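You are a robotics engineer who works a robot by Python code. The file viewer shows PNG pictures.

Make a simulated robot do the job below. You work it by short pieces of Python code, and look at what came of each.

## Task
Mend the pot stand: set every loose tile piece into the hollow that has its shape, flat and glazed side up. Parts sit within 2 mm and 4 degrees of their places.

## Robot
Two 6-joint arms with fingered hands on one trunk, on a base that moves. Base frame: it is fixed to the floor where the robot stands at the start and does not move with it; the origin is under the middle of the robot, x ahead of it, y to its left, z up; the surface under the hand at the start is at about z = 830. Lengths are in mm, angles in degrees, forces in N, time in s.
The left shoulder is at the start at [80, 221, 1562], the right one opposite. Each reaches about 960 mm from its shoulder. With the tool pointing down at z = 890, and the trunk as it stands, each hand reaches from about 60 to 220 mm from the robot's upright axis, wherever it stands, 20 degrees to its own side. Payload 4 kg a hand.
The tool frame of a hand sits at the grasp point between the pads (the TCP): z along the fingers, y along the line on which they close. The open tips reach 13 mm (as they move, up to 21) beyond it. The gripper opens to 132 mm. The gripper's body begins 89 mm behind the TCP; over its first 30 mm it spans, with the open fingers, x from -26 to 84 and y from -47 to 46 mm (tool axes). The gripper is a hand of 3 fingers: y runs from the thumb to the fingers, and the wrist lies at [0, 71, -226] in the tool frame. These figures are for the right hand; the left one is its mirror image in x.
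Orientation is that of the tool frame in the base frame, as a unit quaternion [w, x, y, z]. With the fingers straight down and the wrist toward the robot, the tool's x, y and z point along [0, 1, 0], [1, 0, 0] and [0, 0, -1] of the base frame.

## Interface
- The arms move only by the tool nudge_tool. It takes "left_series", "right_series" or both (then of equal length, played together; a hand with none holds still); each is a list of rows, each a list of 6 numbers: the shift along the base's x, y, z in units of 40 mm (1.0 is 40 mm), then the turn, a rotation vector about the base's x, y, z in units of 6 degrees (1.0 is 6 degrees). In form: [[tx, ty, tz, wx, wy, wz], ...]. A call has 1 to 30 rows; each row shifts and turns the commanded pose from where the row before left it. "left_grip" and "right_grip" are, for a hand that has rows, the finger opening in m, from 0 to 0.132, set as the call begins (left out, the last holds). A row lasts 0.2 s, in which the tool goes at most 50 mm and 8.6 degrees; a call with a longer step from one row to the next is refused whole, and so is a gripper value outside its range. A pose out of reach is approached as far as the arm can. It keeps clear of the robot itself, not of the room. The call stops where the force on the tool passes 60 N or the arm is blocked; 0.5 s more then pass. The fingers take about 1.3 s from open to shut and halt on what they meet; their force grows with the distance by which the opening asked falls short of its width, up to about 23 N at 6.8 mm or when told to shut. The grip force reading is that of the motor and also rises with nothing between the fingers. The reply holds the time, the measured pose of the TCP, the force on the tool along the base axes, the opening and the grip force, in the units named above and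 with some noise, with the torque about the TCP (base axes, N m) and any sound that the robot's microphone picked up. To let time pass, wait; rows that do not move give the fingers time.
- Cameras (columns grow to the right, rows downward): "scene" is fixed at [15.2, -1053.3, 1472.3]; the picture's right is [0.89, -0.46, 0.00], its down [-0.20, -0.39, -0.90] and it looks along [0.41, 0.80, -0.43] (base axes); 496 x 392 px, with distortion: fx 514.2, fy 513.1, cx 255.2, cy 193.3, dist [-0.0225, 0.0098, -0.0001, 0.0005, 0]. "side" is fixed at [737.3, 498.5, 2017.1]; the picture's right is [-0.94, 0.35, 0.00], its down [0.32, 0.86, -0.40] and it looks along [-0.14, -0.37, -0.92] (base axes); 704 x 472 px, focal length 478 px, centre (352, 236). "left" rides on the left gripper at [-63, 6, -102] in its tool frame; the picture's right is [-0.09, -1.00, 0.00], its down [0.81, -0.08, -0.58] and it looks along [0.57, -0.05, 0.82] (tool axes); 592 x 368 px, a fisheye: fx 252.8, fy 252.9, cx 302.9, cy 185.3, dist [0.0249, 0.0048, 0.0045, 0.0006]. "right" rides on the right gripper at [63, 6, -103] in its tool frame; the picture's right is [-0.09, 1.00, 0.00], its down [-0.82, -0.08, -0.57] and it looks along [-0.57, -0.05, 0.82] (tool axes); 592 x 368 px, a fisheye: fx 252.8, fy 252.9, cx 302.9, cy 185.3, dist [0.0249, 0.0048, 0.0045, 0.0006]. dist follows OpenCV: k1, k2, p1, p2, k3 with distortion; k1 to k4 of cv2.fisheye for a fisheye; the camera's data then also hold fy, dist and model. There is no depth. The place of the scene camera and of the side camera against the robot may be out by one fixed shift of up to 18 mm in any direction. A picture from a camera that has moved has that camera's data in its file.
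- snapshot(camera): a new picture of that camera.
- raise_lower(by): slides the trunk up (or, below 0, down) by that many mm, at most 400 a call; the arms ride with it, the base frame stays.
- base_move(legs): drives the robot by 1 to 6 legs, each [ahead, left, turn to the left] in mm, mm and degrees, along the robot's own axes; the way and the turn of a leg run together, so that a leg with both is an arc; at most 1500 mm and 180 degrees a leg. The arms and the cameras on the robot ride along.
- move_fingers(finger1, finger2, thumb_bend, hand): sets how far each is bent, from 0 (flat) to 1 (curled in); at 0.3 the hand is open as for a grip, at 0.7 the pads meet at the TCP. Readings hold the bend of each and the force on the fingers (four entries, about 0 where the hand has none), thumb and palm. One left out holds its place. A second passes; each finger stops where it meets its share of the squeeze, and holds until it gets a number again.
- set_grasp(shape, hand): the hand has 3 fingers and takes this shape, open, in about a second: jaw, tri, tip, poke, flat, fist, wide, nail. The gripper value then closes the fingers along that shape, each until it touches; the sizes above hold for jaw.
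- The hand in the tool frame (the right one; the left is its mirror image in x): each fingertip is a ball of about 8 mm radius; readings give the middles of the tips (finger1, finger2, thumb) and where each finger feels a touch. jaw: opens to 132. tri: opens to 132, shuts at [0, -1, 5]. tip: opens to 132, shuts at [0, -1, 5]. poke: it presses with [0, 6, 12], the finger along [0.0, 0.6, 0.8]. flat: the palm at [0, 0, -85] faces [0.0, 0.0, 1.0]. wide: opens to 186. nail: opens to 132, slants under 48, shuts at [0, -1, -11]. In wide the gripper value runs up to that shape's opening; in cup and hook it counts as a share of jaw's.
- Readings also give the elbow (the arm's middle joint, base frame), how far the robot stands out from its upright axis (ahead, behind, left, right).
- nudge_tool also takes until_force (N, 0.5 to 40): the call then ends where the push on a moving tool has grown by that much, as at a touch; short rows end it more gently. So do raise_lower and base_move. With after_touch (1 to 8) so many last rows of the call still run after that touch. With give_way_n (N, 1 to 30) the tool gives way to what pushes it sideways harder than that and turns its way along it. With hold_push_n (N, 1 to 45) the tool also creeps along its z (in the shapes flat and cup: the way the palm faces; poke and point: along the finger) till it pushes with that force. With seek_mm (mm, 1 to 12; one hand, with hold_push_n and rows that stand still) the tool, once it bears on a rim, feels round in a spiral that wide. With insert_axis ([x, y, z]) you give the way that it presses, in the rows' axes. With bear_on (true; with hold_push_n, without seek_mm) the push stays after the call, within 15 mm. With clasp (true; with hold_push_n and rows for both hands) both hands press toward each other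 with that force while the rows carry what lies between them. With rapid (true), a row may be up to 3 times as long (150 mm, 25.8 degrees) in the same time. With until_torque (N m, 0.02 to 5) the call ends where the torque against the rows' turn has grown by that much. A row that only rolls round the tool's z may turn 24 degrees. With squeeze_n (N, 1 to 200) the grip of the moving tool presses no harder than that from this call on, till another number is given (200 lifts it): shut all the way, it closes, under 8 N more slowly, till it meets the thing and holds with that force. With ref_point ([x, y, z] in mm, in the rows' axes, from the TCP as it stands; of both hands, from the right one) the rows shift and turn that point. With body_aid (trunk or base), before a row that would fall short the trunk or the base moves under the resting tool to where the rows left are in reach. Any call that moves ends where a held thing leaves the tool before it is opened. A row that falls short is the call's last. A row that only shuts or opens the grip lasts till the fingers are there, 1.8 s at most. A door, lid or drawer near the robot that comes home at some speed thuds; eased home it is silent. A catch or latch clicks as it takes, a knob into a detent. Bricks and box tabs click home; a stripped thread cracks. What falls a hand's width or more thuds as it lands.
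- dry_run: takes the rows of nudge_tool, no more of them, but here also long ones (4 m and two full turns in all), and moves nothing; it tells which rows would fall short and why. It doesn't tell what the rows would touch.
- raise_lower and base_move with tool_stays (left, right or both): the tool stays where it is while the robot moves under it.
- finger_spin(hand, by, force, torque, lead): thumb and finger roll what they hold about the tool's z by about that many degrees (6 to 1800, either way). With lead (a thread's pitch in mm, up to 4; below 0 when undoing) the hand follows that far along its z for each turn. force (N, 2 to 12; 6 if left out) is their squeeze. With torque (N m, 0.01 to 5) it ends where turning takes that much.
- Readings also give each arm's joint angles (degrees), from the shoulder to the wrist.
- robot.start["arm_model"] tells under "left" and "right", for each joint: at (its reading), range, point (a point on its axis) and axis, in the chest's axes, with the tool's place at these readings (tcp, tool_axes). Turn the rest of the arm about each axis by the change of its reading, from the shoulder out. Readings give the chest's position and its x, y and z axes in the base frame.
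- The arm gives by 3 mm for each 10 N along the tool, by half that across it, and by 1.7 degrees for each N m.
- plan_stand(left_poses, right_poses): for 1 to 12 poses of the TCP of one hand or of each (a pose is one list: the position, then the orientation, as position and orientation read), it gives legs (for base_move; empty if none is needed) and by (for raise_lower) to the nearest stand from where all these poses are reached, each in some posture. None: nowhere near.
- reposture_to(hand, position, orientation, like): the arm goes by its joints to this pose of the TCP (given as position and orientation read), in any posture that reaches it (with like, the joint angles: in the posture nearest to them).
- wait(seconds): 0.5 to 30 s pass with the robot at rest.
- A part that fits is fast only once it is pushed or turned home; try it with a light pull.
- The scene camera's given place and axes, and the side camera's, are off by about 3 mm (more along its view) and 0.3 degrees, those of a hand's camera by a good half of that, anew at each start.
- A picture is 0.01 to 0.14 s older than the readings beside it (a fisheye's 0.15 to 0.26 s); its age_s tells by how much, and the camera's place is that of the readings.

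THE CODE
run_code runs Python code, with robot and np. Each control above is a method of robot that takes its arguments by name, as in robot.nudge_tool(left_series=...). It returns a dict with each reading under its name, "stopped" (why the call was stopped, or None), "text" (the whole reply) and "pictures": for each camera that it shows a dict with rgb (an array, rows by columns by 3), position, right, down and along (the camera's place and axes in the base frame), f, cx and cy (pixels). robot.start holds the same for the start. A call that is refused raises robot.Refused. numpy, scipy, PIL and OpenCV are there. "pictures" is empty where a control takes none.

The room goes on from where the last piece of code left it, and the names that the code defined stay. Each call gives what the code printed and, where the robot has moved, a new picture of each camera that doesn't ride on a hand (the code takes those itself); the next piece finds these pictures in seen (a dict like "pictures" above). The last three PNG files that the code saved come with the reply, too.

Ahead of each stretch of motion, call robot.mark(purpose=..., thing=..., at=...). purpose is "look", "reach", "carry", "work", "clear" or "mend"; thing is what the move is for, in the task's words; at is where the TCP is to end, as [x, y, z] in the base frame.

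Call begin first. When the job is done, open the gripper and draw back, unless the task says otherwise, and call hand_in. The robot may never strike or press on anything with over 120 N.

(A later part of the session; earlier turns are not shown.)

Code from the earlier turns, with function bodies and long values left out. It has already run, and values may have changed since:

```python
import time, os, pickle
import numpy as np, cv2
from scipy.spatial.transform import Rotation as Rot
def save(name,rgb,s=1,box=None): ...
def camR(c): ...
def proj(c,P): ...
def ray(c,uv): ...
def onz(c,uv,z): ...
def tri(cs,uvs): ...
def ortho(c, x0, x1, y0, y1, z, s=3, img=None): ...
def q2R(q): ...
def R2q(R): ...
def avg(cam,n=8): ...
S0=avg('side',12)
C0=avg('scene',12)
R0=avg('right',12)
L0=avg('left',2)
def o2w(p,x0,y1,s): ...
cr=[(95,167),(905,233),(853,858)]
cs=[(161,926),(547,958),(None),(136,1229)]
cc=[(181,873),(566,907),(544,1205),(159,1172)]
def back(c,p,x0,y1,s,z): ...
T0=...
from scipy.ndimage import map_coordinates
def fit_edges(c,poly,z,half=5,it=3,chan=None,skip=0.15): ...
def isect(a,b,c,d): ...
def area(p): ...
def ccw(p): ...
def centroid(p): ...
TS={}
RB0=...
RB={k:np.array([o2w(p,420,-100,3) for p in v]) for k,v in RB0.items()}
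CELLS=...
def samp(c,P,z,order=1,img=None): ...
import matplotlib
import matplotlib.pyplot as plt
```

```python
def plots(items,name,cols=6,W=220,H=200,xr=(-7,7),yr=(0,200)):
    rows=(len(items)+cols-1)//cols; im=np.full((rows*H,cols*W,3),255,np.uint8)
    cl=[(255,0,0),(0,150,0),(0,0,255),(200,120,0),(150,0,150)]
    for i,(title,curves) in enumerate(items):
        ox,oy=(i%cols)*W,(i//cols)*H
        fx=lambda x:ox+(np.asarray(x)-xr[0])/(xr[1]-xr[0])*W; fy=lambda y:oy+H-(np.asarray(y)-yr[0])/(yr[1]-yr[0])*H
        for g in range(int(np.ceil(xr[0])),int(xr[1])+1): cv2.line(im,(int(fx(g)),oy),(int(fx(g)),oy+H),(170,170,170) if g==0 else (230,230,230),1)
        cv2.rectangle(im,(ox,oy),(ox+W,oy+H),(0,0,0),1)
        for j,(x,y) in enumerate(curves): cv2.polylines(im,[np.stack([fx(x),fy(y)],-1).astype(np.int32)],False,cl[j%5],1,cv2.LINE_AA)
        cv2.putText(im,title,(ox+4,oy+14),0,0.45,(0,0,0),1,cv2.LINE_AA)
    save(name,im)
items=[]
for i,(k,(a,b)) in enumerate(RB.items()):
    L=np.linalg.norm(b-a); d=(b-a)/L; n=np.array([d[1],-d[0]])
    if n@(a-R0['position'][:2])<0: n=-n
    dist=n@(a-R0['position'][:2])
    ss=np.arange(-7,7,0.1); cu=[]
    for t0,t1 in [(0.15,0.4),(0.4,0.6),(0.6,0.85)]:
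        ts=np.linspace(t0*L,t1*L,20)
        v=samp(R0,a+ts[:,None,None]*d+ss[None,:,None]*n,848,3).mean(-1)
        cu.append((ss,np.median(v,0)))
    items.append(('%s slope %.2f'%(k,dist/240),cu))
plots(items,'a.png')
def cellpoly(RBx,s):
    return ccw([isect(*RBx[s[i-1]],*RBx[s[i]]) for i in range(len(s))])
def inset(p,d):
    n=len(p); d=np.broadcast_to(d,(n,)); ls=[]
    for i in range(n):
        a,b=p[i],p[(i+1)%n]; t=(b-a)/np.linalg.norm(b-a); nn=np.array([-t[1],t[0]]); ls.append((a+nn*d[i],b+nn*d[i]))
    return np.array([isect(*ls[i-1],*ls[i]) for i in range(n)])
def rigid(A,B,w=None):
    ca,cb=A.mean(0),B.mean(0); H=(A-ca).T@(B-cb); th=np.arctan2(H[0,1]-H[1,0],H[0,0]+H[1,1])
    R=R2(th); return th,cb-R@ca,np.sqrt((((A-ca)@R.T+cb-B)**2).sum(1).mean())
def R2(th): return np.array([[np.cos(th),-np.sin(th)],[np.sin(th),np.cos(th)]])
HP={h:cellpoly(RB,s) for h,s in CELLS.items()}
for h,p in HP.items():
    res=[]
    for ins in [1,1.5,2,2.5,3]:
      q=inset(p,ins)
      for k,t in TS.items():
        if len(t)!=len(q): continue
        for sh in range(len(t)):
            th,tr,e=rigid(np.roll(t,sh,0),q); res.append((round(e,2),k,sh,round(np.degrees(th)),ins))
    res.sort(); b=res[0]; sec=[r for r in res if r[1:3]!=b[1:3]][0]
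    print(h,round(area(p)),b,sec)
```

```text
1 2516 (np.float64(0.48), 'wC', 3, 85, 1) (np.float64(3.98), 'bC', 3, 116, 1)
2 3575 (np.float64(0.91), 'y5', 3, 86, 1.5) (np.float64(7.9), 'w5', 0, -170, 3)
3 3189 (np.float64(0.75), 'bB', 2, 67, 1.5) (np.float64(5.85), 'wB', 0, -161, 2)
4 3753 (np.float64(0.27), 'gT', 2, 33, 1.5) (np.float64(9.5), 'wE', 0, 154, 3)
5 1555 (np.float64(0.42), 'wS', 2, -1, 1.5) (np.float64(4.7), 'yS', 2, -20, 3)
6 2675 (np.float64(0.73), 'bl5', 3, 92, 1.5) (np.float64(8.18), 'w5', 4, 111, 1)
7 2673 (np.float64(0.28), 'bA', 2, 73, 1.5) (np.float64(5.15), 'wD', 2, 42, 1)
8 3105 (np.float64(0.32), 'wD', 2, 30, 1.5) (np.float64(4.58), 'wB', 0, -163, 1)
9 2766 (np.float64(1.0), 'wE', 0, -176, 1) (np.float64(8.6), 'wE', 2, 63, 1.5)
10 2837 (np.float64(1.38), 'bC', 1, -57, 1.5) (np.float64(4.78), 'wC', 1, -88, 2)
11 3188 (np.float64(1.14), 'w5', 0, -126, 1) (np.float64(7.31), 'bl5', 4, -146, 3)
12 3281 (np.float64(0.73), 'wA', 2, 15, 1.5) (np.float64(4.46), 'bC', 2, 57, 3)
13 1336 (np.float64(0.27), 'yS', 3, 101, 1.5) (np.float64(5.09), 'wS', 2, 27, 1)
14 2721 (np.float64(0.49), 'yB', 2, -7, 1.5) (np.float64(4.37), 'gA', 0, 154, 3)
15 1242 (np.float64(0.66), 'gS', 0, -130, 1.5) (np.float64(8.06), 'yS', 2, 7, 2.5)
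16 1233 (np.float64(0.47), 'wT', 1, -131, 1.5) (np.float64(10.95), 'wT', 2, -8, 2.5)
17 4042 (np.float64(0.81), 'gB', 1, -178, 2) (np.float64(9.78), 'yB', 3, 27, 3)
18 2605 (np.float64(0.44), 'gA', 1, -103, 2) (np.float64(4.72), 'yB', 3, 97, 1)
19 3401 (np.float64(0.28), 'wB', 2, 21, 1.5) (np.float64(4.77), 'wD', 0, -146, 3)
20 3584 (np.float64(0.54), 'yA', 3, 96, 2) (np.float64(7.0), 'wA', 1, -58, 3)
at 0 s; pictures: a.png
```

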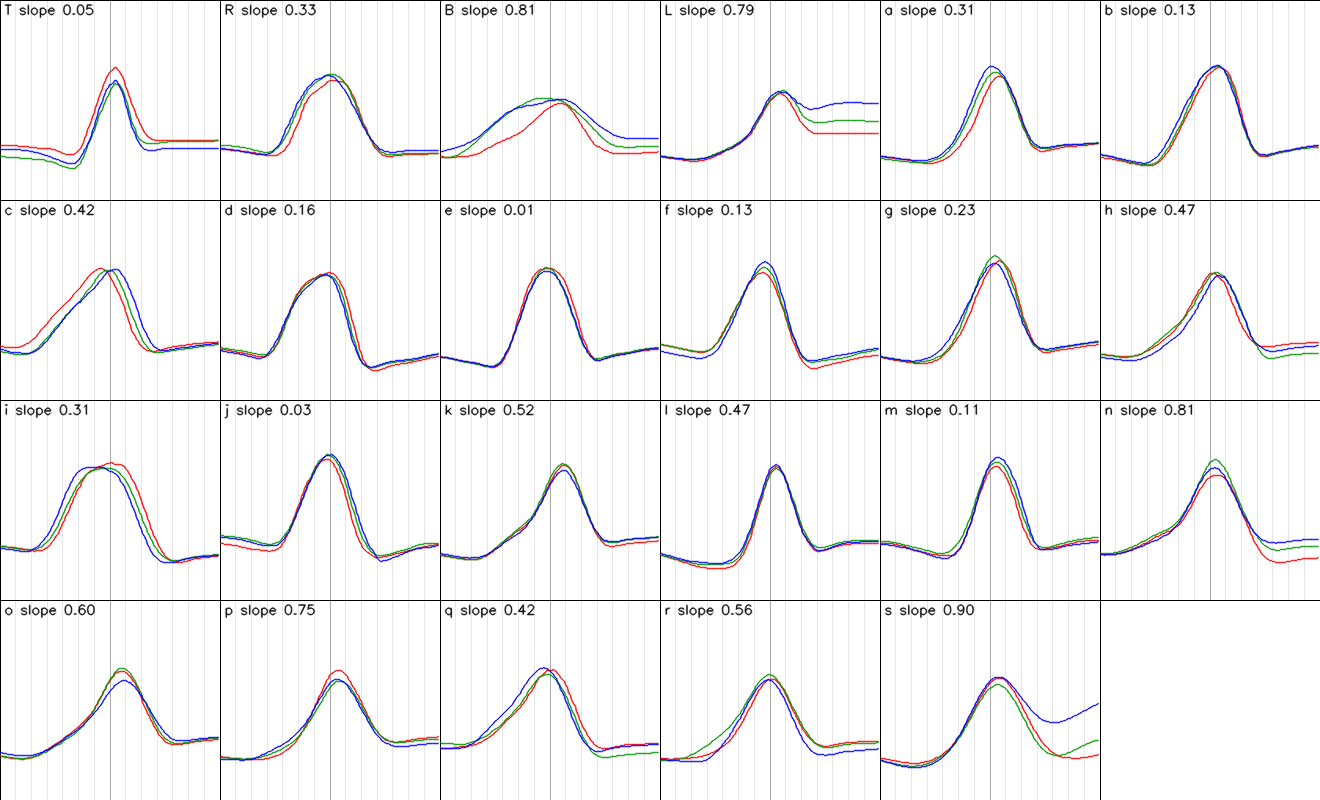

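```python
MATCH={1:('wC',3),2:('y5',3),3:('bB',2),4:('gT',2),5:('wS',2),6:('bl5',3),7:('bA',2),8:('wD',2),9:('wE',0),10:('bC',1),11:('w5',0),12:('wA',2),13:('yS',3),14:('yB',2),15:('gS',0),16:('wT',1),17:('gB',1),18:('gA',1),19:('wB',2),20:('yA',3)}
AM=robot.start['arm_model']
def rotax(ax,deg):
    ax=np.asarray(ax,float); n=np.linalg.norm(ax)
    if n<1e-6: return np.eye(3)
    ax=ax/n; K=np.array([[0,-ax[2],ax[1]],[ax[2],0,-ax[0]],[-ax[1],ax[0],0]]); t=np.radians(deg)
    return np.eye(3)+np.sin(t)*K+(1-np.cos(t))*K@K
def fk(q,hand='right',full=False):
    m=AM[hand]; R=np.eye(3); t=np.zeros(3); pts=[]; axs=[]
    for i in range(7):
        p=np.array(m['point'][i]); a=np.array(m['axis'][i]); pts.append(R@p+t); axs.append(R@a)
        Ri=rotax(a,q[i]-m['at'][i]); t=R@(p-Ri@p)+t; R=R@Ri
    P=R@np.array(m['tcp'])+t; Rt=R@np.array(m['tool_axes']).T
    return (P,Rt,np.array(pts),np.array(axs)) if full else (P,Rt)
def ik(P,Rt,q0,hand='right',n=40):
    q=np.array(q0,float); idx=[0,1,3,4,5,6]
    for it in range(n):
        p,R,pts,axs=fk(q,hand,True)
        e=np.r_[(P-p)/300,Rot.from_matrix(Rt@R.T).as_rotvec()]
        if np.linalg.norm(e)<1e-4: break
        J=np.array([np.r_[np.cross(axs[i],p-pts[i])/300,axs[i]] for i in idx]).T
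        dq=np.linalg.solve(J.T@J+1e-4*np.eye(6),J.T@e); s=np.abs(dq).max()
        if s>0.4: dq*=0.4/s
        q[idx]+=np.degrees(dq)
    return q,np.linalg.norm(e)
def Rdown(yaw): # yaw: direction of tool y (thumb->fingers) in the base frame
    c,s=np.cos(np.radians(yaw)),np.sin(np.radians(yaw))
    return np.array([[-s,c,0],[c,s,0],[0,0,-1.]]).T
m=AM['right']
for q in [[0,0,0,0,0,0,0],[0,0,0,90,0,0,0]]:
    P,Rt,pts,axs=fk(q,'right',True); print(pts.round(1),axs.round(3),P.round(1),Rt.round(3))
P,Rt,pts,axs=fk(m['at'],'right',True); print((pts[5]-P)@Rt, axs[6]@Rt)
save('a.png',robot.start['pictures']['side']['rgb']*1.5,2)
save('b.png',C0['rgb']*1.3,2.5)
save('c.png',L0['rgb']*1.2,2)
```

```text
[[ 7.520e+01 -2.229e+02  1.037e+02]
 [ 7.550e+01 -2.228e+02  1.000e-01]
 [ 7.580e+01 -2.227e+02 -1.124e+02]
 [ 1.145e+02 -2.223e+02 -3.748e+02]
 [ 7.690e+01 -2.222e+02 -4.844e+02]
 [ 7.760e+01 -2.219e+02 -7.169e+02]
 [ 7.780e+01 -2.218e+02 -7.869e+02]] [[ 0.003  0.001 -1.   ]
 [ 0.    -1.    -0.001]
 [ 0.     0.     0.   ]
 [ 0.    -1.    -0.001]
 [ 0.003  0.001 -1.   ]
 [ 0.    -1.    -0.001]
 [ 0.003  0.001 -1.   ]] [ 169.1 -221.6 -934.9] [[-0.     0.764  0.645]
 [ 1.    -0.001  0.001]
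 [ 0.001  0.645 -0.764]]
[[ 7.520e+01 -2.229e+02  1.037e+02]
 [ 7.550e+01 -2.228e+02  1.000e-01]
 [ 7.580e+01 -2.227e+02 -1.124e+02]
 [ 1.145e+02 -2.223e+02 -3.748e+02]
 [ 2.241e+02 -2.222e+02 -4.124e+02]
 [ 4.566e+02 -2.222e+02 -4.117e+02]
 [ 5.267e+02 -2.222e+02 -4.115e+02]] [[ 0.003  0.001 -1.   ]
 [ 0.    -1.    -0.001]
 [ 0.     0.     0.   ]
 [ 0.    -1.    -0.001]
 [ 1.     0.     0.003]
 [ 0.    -1.    -0.001]
 [ 1.     0.     0.003]] [ 674.6 -222.4 -320.2] [[-0.    -0.645  0.764]
 [ 1.    -0.001 -0.001]
 [ 0.001  0.764  0.645]]
[ 3.8850000e-02  7.0693960e+01 -2.2559377e+02] [-5.3350000e-05 -6.4278316e-01  7.6608829e-01]
at 0 s; pictures: a.png, b.png, c.png
```

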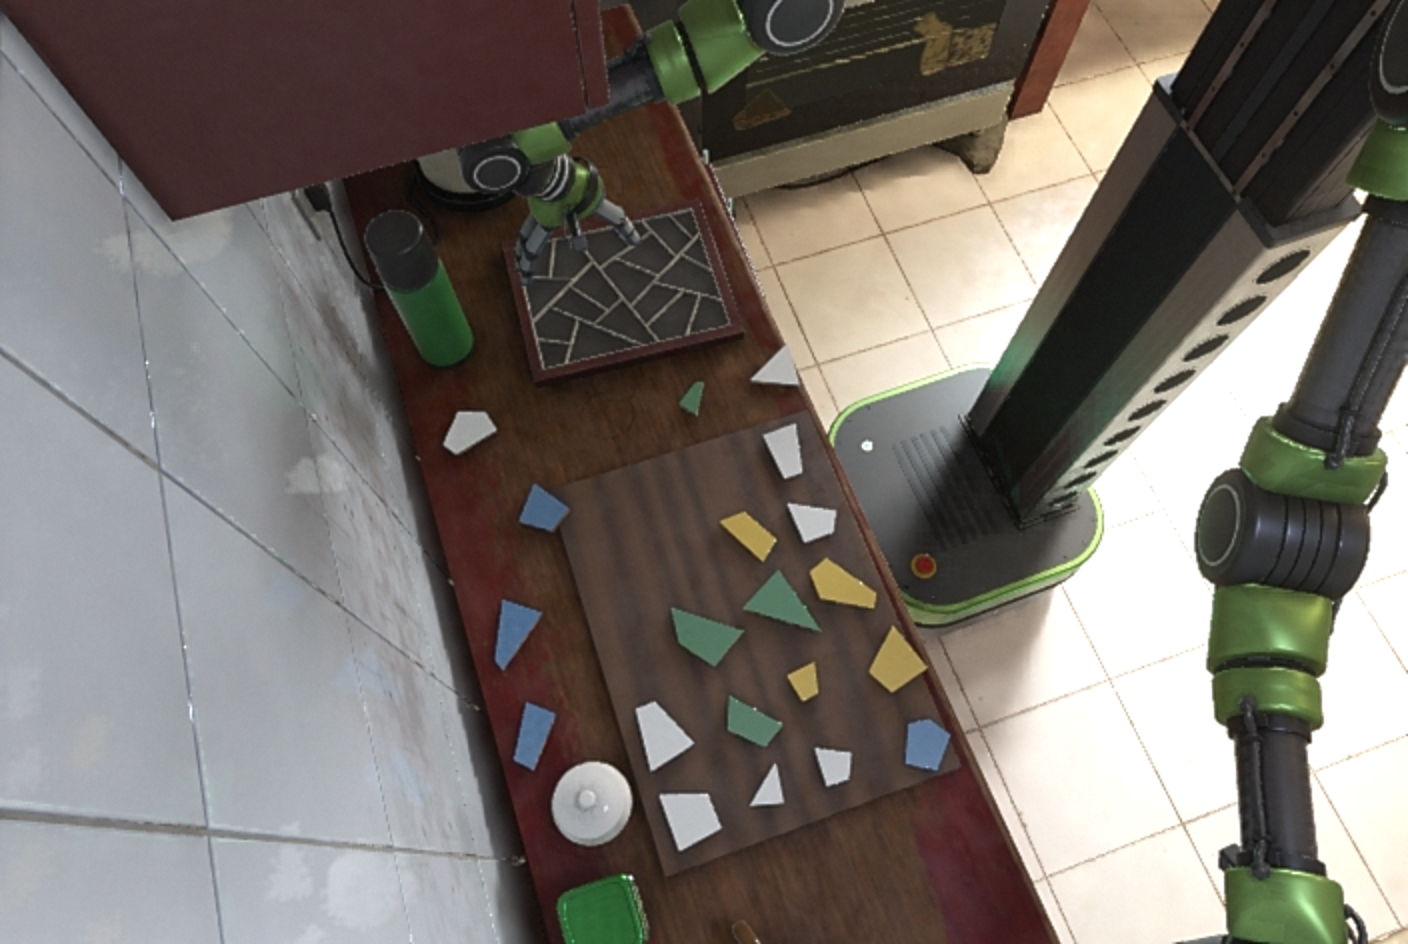

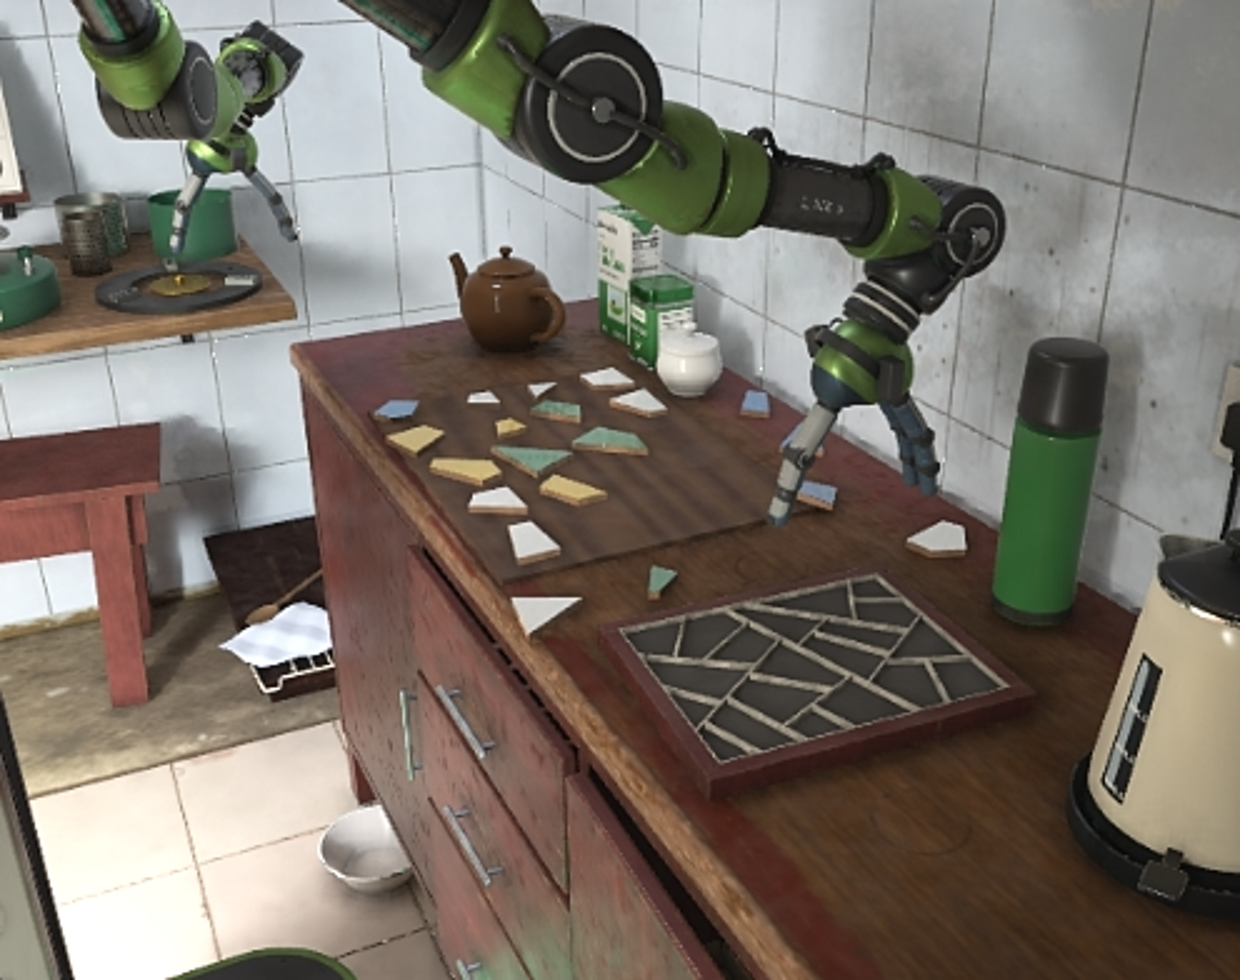

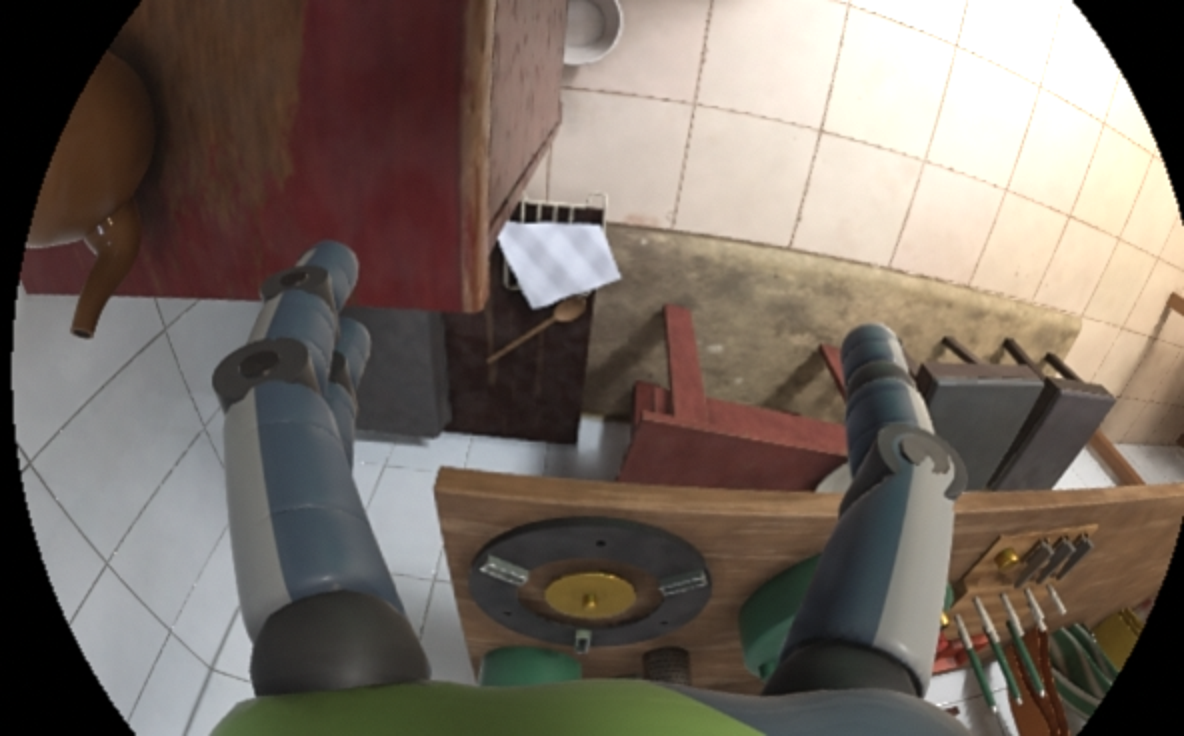

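```python
SH=np.array([4,14,-9.])
S0c=dict(S0); S0c['position']=S0['position']+SH; C0c=dict(C0); C0c['position']=C0['position']+SH
for z in [100,150,200,250,300]:
    print(z,[onz(S0c,np.array(p)/2,z)[:2].round() for p in [(985,366),(900,386),(850,403),(831,440),(905,605),(935,614),(1000,600),(1080,572),(1102,520),(1092,490)]])
print('cabinet', [ (z,onz(S0c,np.array([172,219])/2,z).round(),onz(S0c,np.array([607,103])/2,z).round()) for z in (1300,1400,1500)])
print('thermos',tri([S0c,C0c],[np.array([393,236])/2,np.array([1068,348])/2.5]).round())
print('sugar',tri([S0c,C0c],[np.array([586,797])/2,np.array([688,327])/2.5]).round())
print('counter front',[onz(S0c,np.array(p)/2,830).round() for p in [(1057,940),(835,455),(712,170)]])
print('wall',[onz(S0c,np.array(p)/2,830).round() for p in [(553,940),(430,500),(380,300)]])
print('tin',[onz(S0c,np.array(p)/2,930).round() for p in [(560,900),(632,877)]])
print('kettle',[onz(R0,np.array(p)/2,840).round() for p in [(635,570),(740,487),(835,520)]])
save('a.png',ortho(S0c,-400,500,-500,500,200,1)*1.4)
```

```text
100 [array([-237., -282.]), array([ -33., -302.]), array([  90., -302.]), array([ 166., -233.]), array([172., 164.]), array([123., 202.]), array([-15., 222.]), array([-199.,  226.]), array([-299.,  141.]), array([-314.,   72.])]
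150 [array([-212., -261.]), array([ -13., -281.]), array([ 107., -281.]), array([ 181., -213.]), array([187., 173.]), array([139., 210.]), array([  5., 230.]), array([-174.,  234.]), array([-272.,  150.]), array([-286.,   84.])]
200 [array([-186., -240.]), array([   7., -260.]), array([ 124., -259.]), array([ 196., -194.]), array([202., 182.]), array([155., 218.]), array([ 25., 237.]), array([-149.,  241.]), array([-245.,  160.]), array([-258.,   96.])]
250 [array([-160., -219.]), array([  27., -238.]), array([ 141., -238.]), array([ 211., -174.]), array([217., 191.]), array([172., 226.]), array([ 44., 245.]), array([-125.,  249.]), array([-218.,  170.]), array([-231.,  107.])]
300 [array([-135., -199.]), array([  48., -217.]), array([ 158., -217.]), array([ 227., -154.]), array([232., 200.]), array([188., 235.]), array([ 64., 252.]), array([-100.,  256.]), array([-190.,  180.]), array([-203.,  119.])]
cabinet [(1300, array([1002., -177., 1300.]), array([ 588., -170., 1300.])), (1400, array([ 965.,  -79., 1400.]), array([ 610.,  -74., 1400.])), (1500, array([ 928.,   18., 1500.]), array([ 631.,   23., 1500.]))]
thermos [ 839. -268. 1086.]
sugar [829. 387. 909.]
counter front [array([395., 702., 830.]), array([390.,  75., 830.]), array([ 376., -437.,  830.])]
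wall [array([918., 508., 830.]), array([919., -52., 830.]), array([ 912., -382.,  830.])]
tin [array([886., 475., 930.]), array([809., 480., 930.])]
kettle [array([ 630., -576.,  840.]), array([ 714., -473.,  840.]), array([ 804., -530.,  840.])]
at 0 s; pictures: a.png
```

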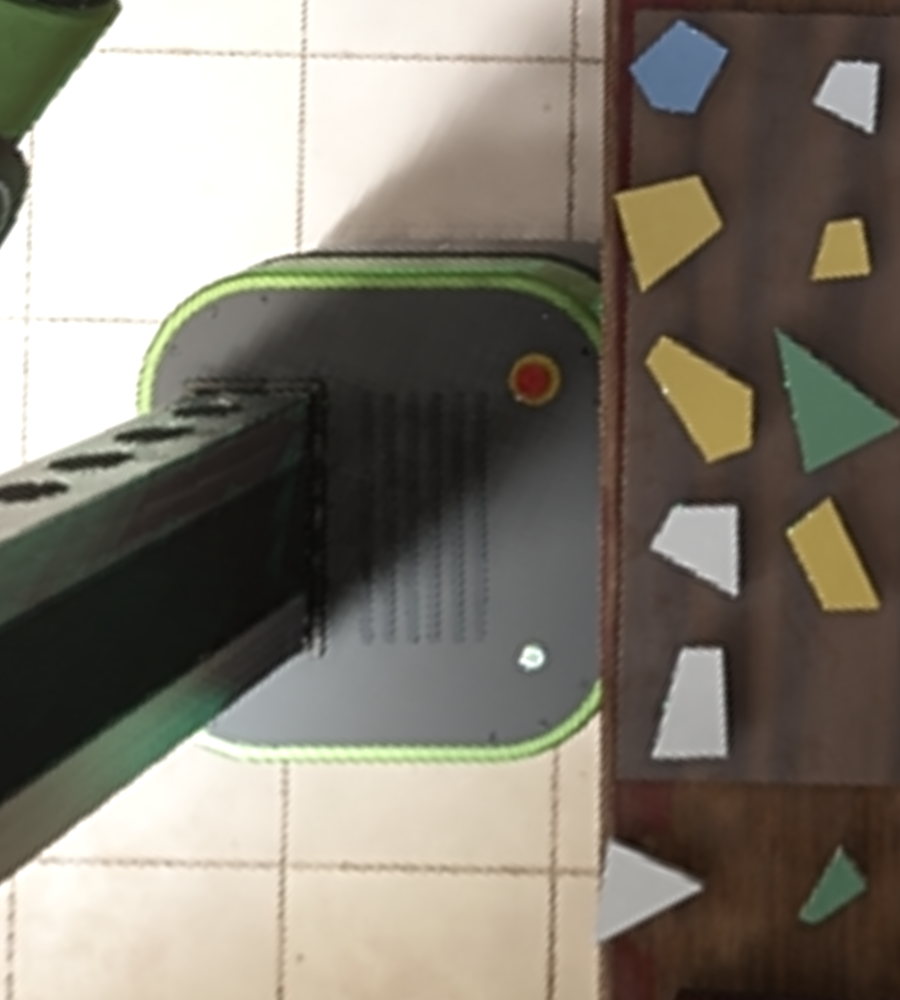

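```python
def aik(P,yaw,base,Rt=None):
    # vectorised analytic IK of right arm, wrist branch J6<0. base=(x,y,heading,chestz)
    bx,by,h,cz=base; hr=np.radians(h)
    yaw=np.radians(np.asarray(yaw,float)); P=np.asarray(P,float)
    ty=np.stack([np.cos(yaw),np.sin(yaw),0*yaw],-1); tz=np.array([0,0,-1.]); tx=np.stack([-np.sin(yaw),np.cos(yaw),0*yaw],-1)
    W=P+70.7*ty-225.6*tz; a=-0.6428*ty+0.766*tz
    S=np.array([bx+81*np.cos(hr)+221*np.sin(hr),by+81*np.sin(hr)-221*np.cos(hr),cz])
    d=W-S; az=np.arctan2(d[...,1],d[...,0]); r=np.hypot(d[...,0],d[...,1]); z=d[...,2]
    q1=-((np.degrees(az-hr)+180)%360-180)
    L1,L2=376.7,344.1; o1,o2=np.arctan2(38,374.8),np.arctan2(-37.9,342)
    D=np.hypot(r,z); ce=(D*D-L1*L1-L2*L2)/(2*L1*L2); ok=np.abs(ce)<1; e=np.arccos(np.clip(ce,-1,1))
    a1=np.arctan2(r,-z)-np.arctan2(L2*np.sin(e),L1+L2*np.cos(e)); q2=a1-o1; ft=a1+e-o2; q4=ft-q2
    u=np.stack([np.cos(az),np.sin(az),0*az],-1); v=np.stack([np.sin(az),-np.cos(az),0*az],-1); k=np.array([0,0,1.])
    f=np.sin(ft)[...,None]*u-np.cos(ft)[...,None]*k; g=np.cos(ft)[...,None]*u+np.sin(ft)[...,None]*k
    c6=(a*f).sum(-1); q6=-np.arccos(c6)
    q5=np.arctan2(-(a*v).sum(-1),-(a*g).sum(-1))
    ax6=np.cos(q5)[...,None]*v-np.sin(q5)[...,None]*g
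    q7=np.arctan2((np.cross(ax6,-tx)*a).sum(-1),(ax6*-tx).sum(-1))
    q=np.stack([q1,np.degrees(q2),0*q1,np.degrees(q4),np.degrees(q5),np.degrees(q6),np.degrees(q7)],-1)
    E=S+L1*(np.sin(a1)[...,None]*u-np.cos(a1)[...,None]*k)
    return q,ok,E,W
q,ok,E,W=aik([634.2,-247.5,986.5],0.,(0,0,0,1562)); print(q.round(1),E)
for yaw in (60,-120):
    q,ok,E,W=aik([534.2,-147.5,850],yaw,(0,0,0,1350)); P,Rt=fk(q); print(q.round(1),P+[5,2,1350],np.degrees(np.arctan2(Rt[1,1],Rt[0,1])),Rt[:,2].round(2))
def feas(P,yaw,base):
    q,ok,E,W=aik(P,yaw,base)
    return ok&(np.abs(q[...,0])<103)&(q[...,1]>-62)&(q[...,3]>20)&(q[...,3]<143)&(np.abs(q[...,4])<155)&(q[...,5]>-112)&(q[...,5]<-8)&(np.abs(q[...,6])<167)&((E[...,2]>960)|(E[...,0]<300))&(W[...,0]<865)
TC={k:centroid(v)+SH[:2] for k,v in TS.items()}
HC={h:centroid(p) for h,p in HP.items()}
DEL={}
for h,(k,sh) in MATCH.items(): DEL[h]=np.degrees(rigid(np.roll(TS[k],sh,0),inset(HP[h],1.5))[0])
Y=np.arange(-180,180,5.)
def score(base,det=False):
    out={}
    for h,(k,sh) in MATCH.items():
        f=np.ones(len(Y),bool)
        for z in (842,900): f&=feas([*TC[k],z],Y,base)
        for z in (858,900): f&=feas([*HC[h],z],Y+DEL[h],base)
        out[k]=(f|np.roll(f,36)).mean() if not det else f
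    return out
res=[]
for h in (0,20,40,60):
    bx={0:90,20:50,40:40,60:45}[h]
    for by in range(-100,400,50):
        for cz in (1200,1250,1300,1350,1400,1450):
            s=score((bx,by,h,cz)); v=np.array(list(s.values())); res.append((round(np.mean(np.sqrt(v)),3),round(v.min(),2),bx,by,h,cz))
res.sort(reverse=True)
for h in (0,20,40,60):
    b=[r for r in res if r[4]==h][:3]; print(b); print({k:round(float(v),2) for k,v in score(b[0][2:]).items()})
```

```text
[   2.4   48.5    0.    25.6   -1.7 -114.1   -2.6] [ 386.60192414 -233.98036703 1342.13216689]
[ -15.4   20.8   -0.    86.   -36.9 -131.3  -63.4] [ 535.22478428 -146.56919058  851.28354859] 60.00302932545685 [ 0.  0. -1.]
[ -1.7   7.5  -0.  104.4  33.2 -88.4 127.8] [ 535.03015198 -146.61525953  851.27571512] -119.99973157519975 [ 0.  0. -1.]
[(np.float64(0.523), np.float64(0.0), 90, 250, 0, 1400), (np.float64(0.518), np.float64(0.0), 90, 300, 0, 1450), (np.float64(0.516), np.float64(0.0), 90, 300, 0, 1400)]
{'wC': 0.17, 'y5': 0.11, 'bB': 0.03, 'gT': 0.36, 'wS': 0.61, 'bl5': 0.25, 'bA': 0.0, 'wD': 0.39, 'wE': 0.22, 'bC': 0.78, 'w5': 0.19, 'wA': 0.14, 'yS': 0.14, 'yB': 0.47, 'gS': 0.39, 'wT': 0.61, 'gB': 0.42, 'gA': 0.69, 'wB': 0.36, 'yA': 0.11}
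[(np.float64(0.578), np.float64(0.0), 50, 250, 20, 1450), (np.float64(0.571), np.float64(0.0), 50, 200, 20, 1450), (np.float64(0.565), np.float64(0.0), 50, 300, 20, 1400)]
{'wC': 0.25, 'y5': 0.17, 'bB': 0.14, 'gT': 0.44, 'wS': 0.69, 'bl5': 0.42, 'bA': 0.0, 'wD': 0.61, 'wE': 0.08, 'bC': 0.58, 'w5': 0.03, 'wA': 0.39, 'yS': 0.28, 'yB': 0.56, 'gS': 0.44, 'wT': 0.78, 'gB': 0.47, 'gA': 0.78, 'wB': 0.42, 'yA': 0.22}
[(np.float64(0.608), np.float64(0.11), 40, 200, 40, 1450), (np.float64(0.581), np.float64(0.0), 40, 150, 40, 1450), (np.float64(0.572), np.float64(0.0), 40, 100, 40, 1450)]
{'wC': 0.19, 'y5': 0.14, 'bB': 0.36, 'gT': 0.42, 'wS': 0.58, 'bl5': 0.33, 'bA': 0.11, 'wD': 0.56, 'wE': 0.31, 'bC': 0.75, 'w5': 0.39, 'wA': 0.47, 'yS': 0.28, 'yB': 0.14, 'gS': 0.42, 'wT': 0.39, 'gB': 0.44, 'gA': 0.78, 'wB': 0.5, 'yA': 0.28}
[(np.float64(0.475), np.float64(0.0), 45, -50, 60, 1450), (np.float64(0.457), np.float64(0.0), 45, -100, 60, 1450), (np.float64(0.438), np.float64(0.0), 45, -100, 60, 1400)]
{'wC': 0.03, 'y5': 0.11, 'bB': 0.28, 'gT': 0.44, 'wS': 0.44, 'bl5': 0.31, 'bA': 0.0, 'wD': 0.47, 'wE': 0.28, 'bC': 0.83, 'w5': 0.44, 'wA': 0.0, 'yS': 0.28, 'yB': 0.0, 'gS': 0.08, 'wT': 0.28, 'gB': 0.47, 'gA': 0.81, 'wB': 0.11, 'yA': 0.28}
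at 0 s; pictures: none, as the robot has not moved
```

```python
print('shelf corner',tri([L0,C0c],[np.array([440,470])/2,np.array([296,300])/2.5]).round())
print('table corner',tri([L0,C0c],[np.array([636,415])/2,np.array([160,483])/2.5]).round())
print('counter corner',tri([L0,C0c],[np.array([478,312])/2,np.array([292,345])/2.5]).round())
print('stool', [onz(L0,np.array(p)/2,0).round() for p in [(945,338),(1010,342),(1050,355),(1080,320),(668,308),(825,345)]])
print('stove', [onz(S0c,np.array(p)/2,z).round() for p,z in [((985,172),0),((1020,115),0),((722,195),100)]])
# pinch candidates in hollow frame
def pinches(poly,maxoff=3.0):
    c=centroid(poly); n=len(poly); out=[]
    for a in np.arange(0,180,3.):
        d=np.array([np.cos(np.radians(a)),np.sin(np.radians(a))]); e=np.array([-d[1],d[0]]); best=None
        for off in np.arange(-maxoff,maxoff+.1,1):
            o=c+off*e; info=[]
            for sg in (1,-1):
                ts=[]
                for i in range(n):
                    t=poly[(i+1)%n]-poly[i]; L=np.linalg.norm(t); t=t/L; nn=np.array([t[1],-t[0]]); den=nn@(sg*d)
                    if den>1e-6: s=nn@(poly[i]-o)/den; u=(o+s*sg*d-poly[i])@t; ts.append((s,np.degrees(np.arccos(den)),min(u,L-u),nn))
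                info.append(min(ts,key=lambda x:x[0]))
            ang=max(info[0][1],info[1][1]); mar=min(info[0][2],info[1][2])
            if mar<4: continue
            cost=ang+abs(off)
            if best is None or cost<best[0]: best=(cost,a,off,ang,info[0][0]+info[1][0],mar)
        if best: out.append(best)
    return out
for h,(k,sh) in MATCH.items():
    ps=pinches(inset(HP[h],2.2)); ps=[p for p in ps if p[3]<32]
    print(h,k,round(DEL[h]),' '.join('%d:%d(w%d)'%(p[1],p[3],p[4]) for p in ps if p[1]%6==0))
```

```text
shelf corner [433. 983. 835.]
table corner [ 206. 1217.  458.]
counter corner [392. 836. 812.]
stool [array([-772., 1232.,    0.]), array([-1063.,  1211.,     0.]), array([-1307.,  1235.,     0.]), array([-1373.,  1082.,     0.]), array([ 100., 1240.,    0.]), array([-364., 1303.,    0.])]
stove [array([-556., -849.,    0.]), array([-735., -992.,    0.]), array([ 153., -944.,  100.])]
1 wC 85 54:31(w52) 60:25(w51) 66:19(w50) 72:18(w50) 78:24(w51) 84:30(w52) 114:30(w46) 144:31(w46) 150:25(w44) 156:19(w43) 162:17(w43) 168:23(w44) 174:29(w44)
2 y5 86 30:23(w87) 36:20(w87) 90:28(w52) 96:22(w49) 114:30(w44) 120:24(w42) 126:18(w42) 132:13(w41) 138:19(w42) 144:25(w42) 150:31(w44)
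3 bB 67 18:26(w39) 24:20(w38) 30:14(w38) 36:20(w38) 42:26(w39) 114:28(w74)
4 gT 33 54:31(w46) 60:25(w45) 66:21(w45) 72:27(w45)
5 wS -1 0:30(w36) 54:31(w38) 60:25(w37) 66:19(w36) 72:13(w36) 78:16(w36) 84:22(w36) 90:28(w37) 144:31(w36) 150:25(w35) 156:19(w34) 162:13(w34) 168:18(w34) 174:24(w35)
6 bl5 92 0:30(w55) 18:26(w51) 30:31(w49) 36:25(w47) 42:19(w46) 48:13(w45) 54:9(w45) 60:15(w45) 66:21(w46) 72:27(w47) 120:29(w57) 126:23(w55) 132:17(w55) 138:15(w55) 144:21(w54) 150:25(w54) 156:19(w54) 162:13(w54) 168:18(w54) 174:24(w55)
7 bA 73 18:26(w35) 24:20(w34) 30:14(w33) 36:8(w33) 42:8(w33) 48:14(w33) 54:20(w34) 60:26(w35) 114:8(w67) 120:2(w67) 126:7(w67) 132:13(w68) 138:19(w70) 144:25(w73)
8 wD 30 6:27(w40) 12:21(w39) 18:15(w38) 24:9(w38) 30:14(w38) 36:20(w38) 42:26(w40) 102:20(w73) 108:14(w71) 114:8(w70) 120:2(w69) 126:7(w70)
9 wE -176 96:27(w45) 144:31(w45) 150:27(w44)
10 bC -57 0:21(w46) 6:27(w47) 54:31(w58) 60:25(w56) 66:19(w54) 72:13(w53) 78:9(w53) 84:15(w54) 90:21(w55) 96:27(w57) 144:31(w49) 150:25(w47) 156:19(w45) 162:13(w45) 168:9(w45) 174:15(w45)
11 w5 -126 0:21(w48) 6:27(w49) 42:26(w63) 66:19(w68) 72:13(w68) 78:9(w67) 84:15(w67) 96:26(w65) 102:20(w63) 132:26(w51) 138:20(w50) 144:21(w51) 150:27(w51) 168:27(w49) 174:21(w48)
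12 wA 15 0:16(w55) 6:10(w54) 12:4(w53) 18:2(w53) 24:8(w54) 30:14(w55) 36:20(w56) 42:26(w59) 84:27(w54) 90:21(w53) 96:15(w52) 102:16(w52) 108:22(w53) 114:28(w54) 168:28(w60) 174:22(w57)
13 yS 101 0:18(w37) 6:12(w36) 12:6(w35) 18:1(w35) 24:7(w35) 30:13(w36) 36:19(w37) 84:27(w30) 90:21(w29) 96:15(w29) 102:16(w29) 108:22(w29) 114:28(w30) 168:30(w40) 174:24(w38)
14 yB -7 0:18(w35) 6:12(w34) 12:6(w33) 18:0(w33) 24:5(w33) 30:11(w34) 36:17(w35) 42:23(w36) 48:29(w38) 90:31(w69) 96:25(w67) 102:19(w67) 108:22(w67) 114:28(w68) 168:30(w39) 174:24(w37)
15 gS -130 0:18(w21) 6:12(w21) 12:16(w21) 18:22(w21) 24:28(w22) 90:31(w46) 96:25(w46) 102:19(w46) 108:22(w48) 168:30(w22) 174:24(w21)
16 wT -131 6:31(w25) 12:25(w25) 18:22(w24) 24:28(w25) 144:31(w28) 150:28(w28)
17 gB -178 24:29(w50) 30:23(w49) 36:17(w48) 42:11(w47) 48:10(w47) 54:16(w47) 60:22(w49) 66:28(w50) 144:31(w74) 150:28(w74)
18 gA -103 24:29(w62) 30:23(w61) 36:20(w61) 42:26(w61) 90:31(w41) 96:25(w39) 102:19(w37) 108:13(w36) 114:7(w35) 120:1(w35) 126:7(w35) 132:13(w36) 138:19(w37) 144:25(w38) 150:31(w40)
19 wB 21 18:27(w45) 24:21(w44) 30:15(w44) 36:20(w44) 42:26(w45) 108:13(w69) 114:7(w69) 120:8(w69) 126:14(w70) 132:20(w71)
20 yA 96 18:27(w54) 24:21(w52) 30:15(w52) 36:17(w52) 42:23(w53) 48:29(w54) 96:25(w63) 102:19(w62) 108:13(w60) 114:7(w60) 120:8(w60) 126:14(w60) 132:20(w62) 138:26(w64)
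at 0 s; pictures: none, as the robot has not moved
```

```python
LOG=[]
def show(r,h='right'):
    print('t',r['t'],'stop',r['stopped'],'p',r[h+'_position'],'q',r[h+'_orientation'],'F',r[h+'_force'],'w',r[h+'_gripper_width'],'gf',r[h+'_finger_force'])
    print('  tips',r[h+'_fingertips'],'bend',r[h+'_bend'],'ff',r[h+'_finger forces'],'J',r[h+'_joint angles'],'chest',r['chest position'])
robot.mark(purpose='reach',thing='tile piece',at=[450,43,842])
r=robot.set_grasp(shape='tip',hand='right'); print(r['text']); LAST=r
R1=avg('right',3)
save('a.png',R1['rgb']*1.2,2)
```

```text
t: 0.9
left_position: [308.0, 717.6, 1027.7]
left_orientation: [0.0, 0.707, 0.707, -0.001]
left_force: [0.2, 0.8, 0.1]
left_wrist_torque: [0.0, -0.02, 0.01]
left_gripper_width: 131.6
left_finger_force: 0.1
left_shape: jaw
left_bend: [0.3, 0.3, 0.3]
left_finger forces: [0.0, 0.0, 0.0, 0.0, 0.1, 0.0]
left_fingertips: [[-12.0, 74.0, 5.2], [12.1, 73.8, 5.9], [0.2, -74.9, 3.6]]
left_joint angles: [59.1, 32.7, 0.0, 61.8, -36.7, -112.9, -68.2]
left_elbow: [199.5, 422.3, 1268.5]
right_position: [633.7, -247.4, 986.3]
right_orientation: [-0.001, 0.707, 0.707, -0.001]
right_force: [0.3, -0.9, -0.2]
right_wrist_torque: [-0.01, -0.01, 0.01]
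right_gripper_width: 132.0
right_finger_force: 0.1
right_shape: tip
right_bend: [0.3, 0.3, 0.3]
right_finger forces: [0.0, 0.1, 0.0, 0.0, 0.0, 0.0]
right_fingertips: [[12.0, 74.2, 5.3], [-12.6, 73.4, 4.8], [-0.1, -75.5, 3.9]]
right_joint angles: [2.6, 46.8, 0.0, 29.1, -1.9, -115.9, -2.7]
right_elbow: [377.0, -234.1, 1335.2]
trunk travel left (down, up): [-815.0, 25.0]
robot x, y, heading: [-0.9, -1.5, 0.0]
stands out: [761.0, 290.0, 771.0, 294.0]
chest position: [5.4, 2.5, 1561.9]
chest axes: [[1.0, 0.0, -0.0029], [0.0, 1.0, -0.0013], [0.0029, 0.0013, 1.0]]
right pos sd [0.00000000e+00 2.84217094e-14 0.00000000e+00] noise 2.2482882
at 1 s; pictures: scene, side, a.png
```

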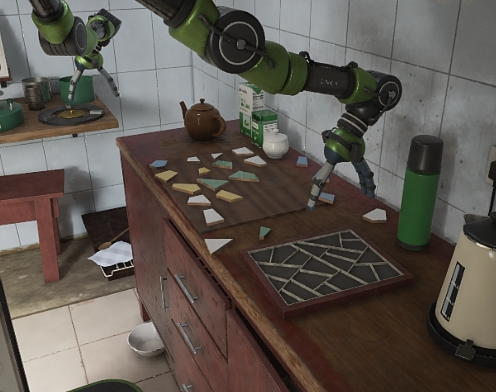

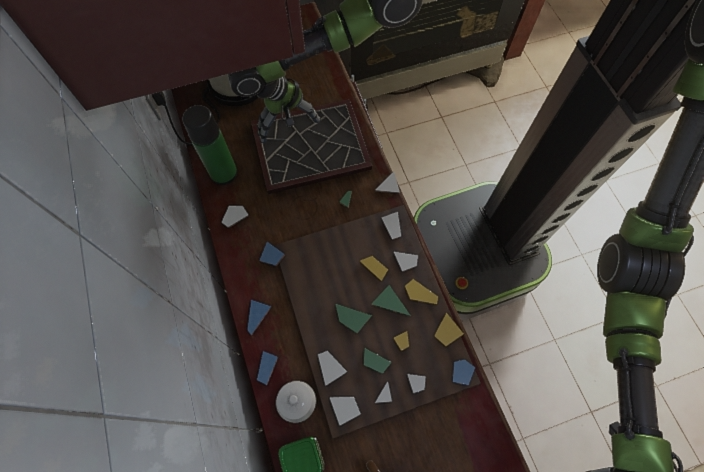

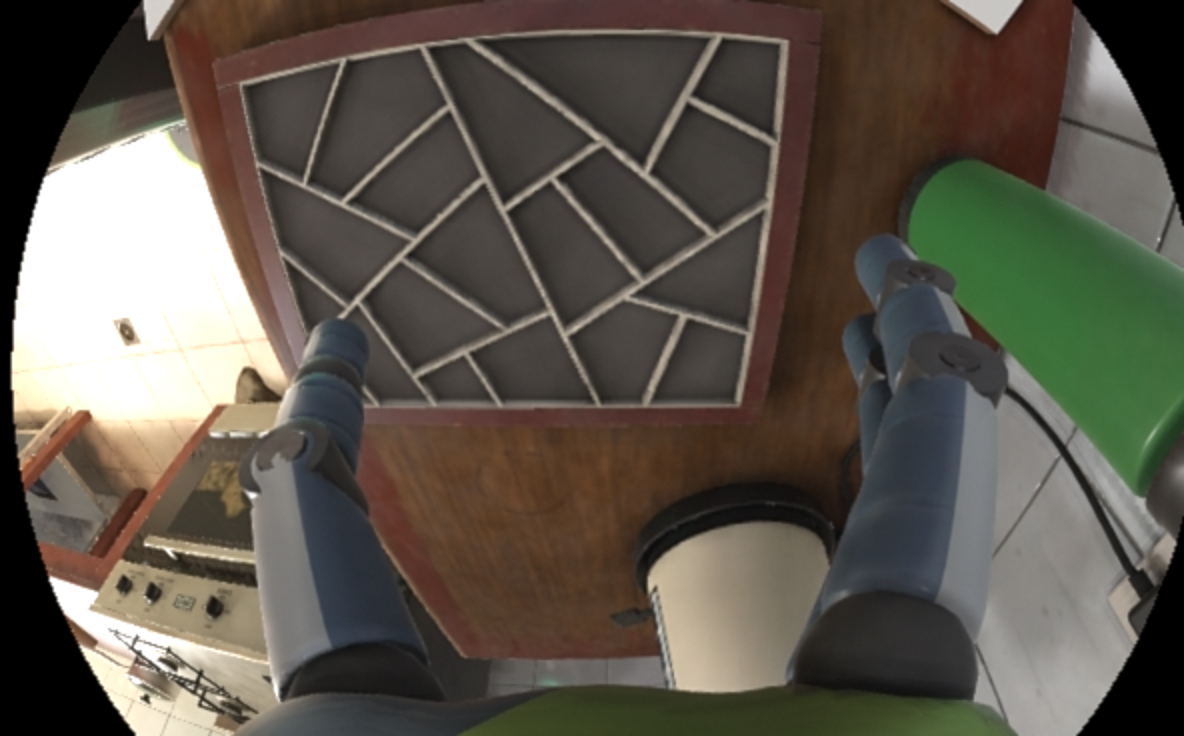

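```python
def ballhit(poly,o,d,r=8.):
    # ball comes from far along +d toward o ; returns s (centre = o+s*d), contact point, outward normal, edge index or -1
    best=None; n=len(poly)
    for i in range(n):
        a,b=poly[i],poly[(i+1)%n]; t=b-a; L=np.linalg.norm(t); t=t/L; nn=np.array([t[1],-t[0]]); den=nn@d
        if den>1e-6:
            s=(nn@(a-o)+r)/den; c=o+s*d-r*nn; u=(c-a)@t
            if 0<=u<=L and (best is None or s>best[0]): best=(s,c,nn,i,min(u,L-u))
        v=a-o; lat=v@np.array([-d[1],d[0]])
        if abs(lat)<r:
            s=v@d+np.sqrt(r*r-lat*lat)
            if best is None or s>best[0]+1e-9: best=(s,a,(o+s*d-a)/r,-1,0)
    return best
def grasp3(poly,yaw,off):
    c=centroid(poly); d=np.array([np.cos(np.radians(yaw)),np.sin(np.radians(yaw))]); e=np.array([-d[1],d[0]]); o=c+off*e
    h=[ballhit(poly,o+12*e,d),ballhit(poly,o-12*e,d),ballhit(poly,o,-d)]
    if any(x is None for x in h): return None
    P=np.array([[(x[1]-o)@e,(x[1]-o)@d] for x in h]); N=np.array([[-x[2]@e,-x[2]@d] for x in h])
    # forces: f1=(a,-u), f2=(b,-(1-u)), f3=(-a-b,1)
    best=99
    for u in (0.35,0.5,0.65):
        a=np.linspace(-1.2,1.2,49)
        # moment about thumb contact
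        r1=P[0]-P[2]; r2=P[1]-P[2]
        b=(-r1[0]*u-r1[1]*a-r2[0]*(1-u))/r2[1]
        F=np.stack([np.stack([a,-u+0*a],-1),np.stack([b,-(1-u)+0*a],-1),np.stack([-a-b,1+0*a],-1)],1)
        cs=(F*N).sum(-1)/np.linalg.norm(F,axis=-1); best=min(best,np.degrees(np.arccos(np.clip(cs.min(1).max(),-1,1))))
    # COM inside contact triangle margin
    cm=np.array([-off,0]); T=ccw(P); mar=min(np.cross(T[(i+1)%3]-T[i],cm-T[i])/np.linalg.norm(T[(i+1)%3]-T[i]) for i in range(3))
    return dict(yaw=yaw,off=off,ang=best,ds=h[0][0]-h[1][0],w=(h[0][0]+h[1][0])/2+h[2][0]-16,mid=o+d*((h[0][0]+h[1][0])/2-h[2][0])/2,
      balls=np.array([o+12*e+h[0][0]*d,o-12*e+h[1][0]*d,o-h[2][0]*d]),edges=[x[3] for x in h],emar=min(x[4] for x in h),com=mar,
      nang=[float(np.degrees(np.arccos(abs(n[1])))) for n in N])
import warnings; warnings.simplefilter('ignore')
def cands(poly):
    out=[]
    for yaw in np.arange(-180,180,2.):
        b=None
        for off in np.arange(-8,8.1,1):
            g=grasp3(poly,yaw,off)
            if g is None or abs(g['ds'])>3 or g['emar']<3 or max(g['nang'])>66: continue
            g['cost']=g['ang']+2*abs(g['ds'])+2*max(0,3-g['com'])+1.5*max(0,6-g['emar'])+0.15*max(g['nang'])
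            if b is None or g['cost']<b['cost']: b=g
        if b: out.append(b)
    return out
t=time.time(); GC={}
for h,(k,sh) in MATCH.items():
    GC[h]=cands(inset(HP[h],2.2)); cs=sorted(GC[h],key=lambda g:g['cost']); sel=[]
    for g in cs:
        if g['cost']<40 and all(abs((g['yaw']-s['yaw']+180)%360-180)>14 for s in sel): sel.append(g)
    print(h,k,round(DEL[h]),' '.join('%d:%d(w%d%s)'%(g['yaw'],g['cost'],g['w'],'' if g['edges'][0]==g['edges'][1] else 'V') for g in sel))
print(time.time()-t)
```

```text
1 wC 85 138:12(w42V) -90:18(w46V) -30:32(w42) 170:32(w44) 80:33(w49)
2 y5 86 116:23(w42V) 138:24(w40) -56:25(w41) 44:25(w81V) -158:36(w79V)
3 bB 67 38:29(w37) -158:29(w39) -68:35(w75) 130:35(w73V)
4 gT 33 -84:30(w52V) 28:38(w57V)
5 wS -1 -174:16(w32V) 52:19(w33V) -112:21(w35) -10:25(w34) -54:37(w37V)
6 bl5 92 -30:6(w51V) -180:11(w51V) 116:12(w53V) 58:15(w44) -130:15(w45) 36:20(w44V) 156:27(w53) -108:27(w45V) 20:35(w48V) -46:35(w54V) -92:35(w49V)
7 bA 73 -58:4(w66) 44:9(w32) -146:9(w32)
8 wD 30 -58:4(w70) -160:15(w37) 30:16(w37)
9 wE -176 -58:12(w44V) 58:24(w53V) -176:25(w52V)
10 bC -57 -8:15(w44) 162:15(w44) 72:16(w54) -98:16(w53) 98:23(w52V) -42:31(w47V)
11 w5 -126 158:11(w46V) 90:14(w63V) -118:23(w63V) 68:24(w67) 22:30(w52V) -62:32(w55V) 38:37(w57V) 128:39(w49) -170:39(w47)
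12 wA 15 16:0(w53) -164:1(w53) 72:24(w54V) -88:25(w51) 106:26(w51) -146:30(w52V) -46:35(w60V) 166:39(w57V)
13 yS 101 16:4(w35) 72:20(w27V) -88:24(w30) 106:25(w28) -48:31(w30V) 176:34(w33V) -146:35(w33V)
14 yB -7 -162:1(w33) 18:1(w33)
15 gS -130 14:20(w20) -180:20(w20) -148:28(w20V)
16 wT -131 -8:15(w21V) -124:32(w27V)
17 gB -178 -138:13(w46) 50:13(w46) -12:24(w71V) 118:26(w76V)
18 gA -103 120:3(w35) -60:4(w35) 54:24(w56V)
19 wB 21 120:9(w68) 22:30(w42) -140:30(w43) -46:36(w66V) -180:37(w50V)
20 yA 96 120:8(w59) -68:9(w59) -122:23(w54V) 100:24(w57V) -156:27(w51) 40:27(w51)
65.2296736240387
at 1 s; pictures: none, as the robot has not moved
```

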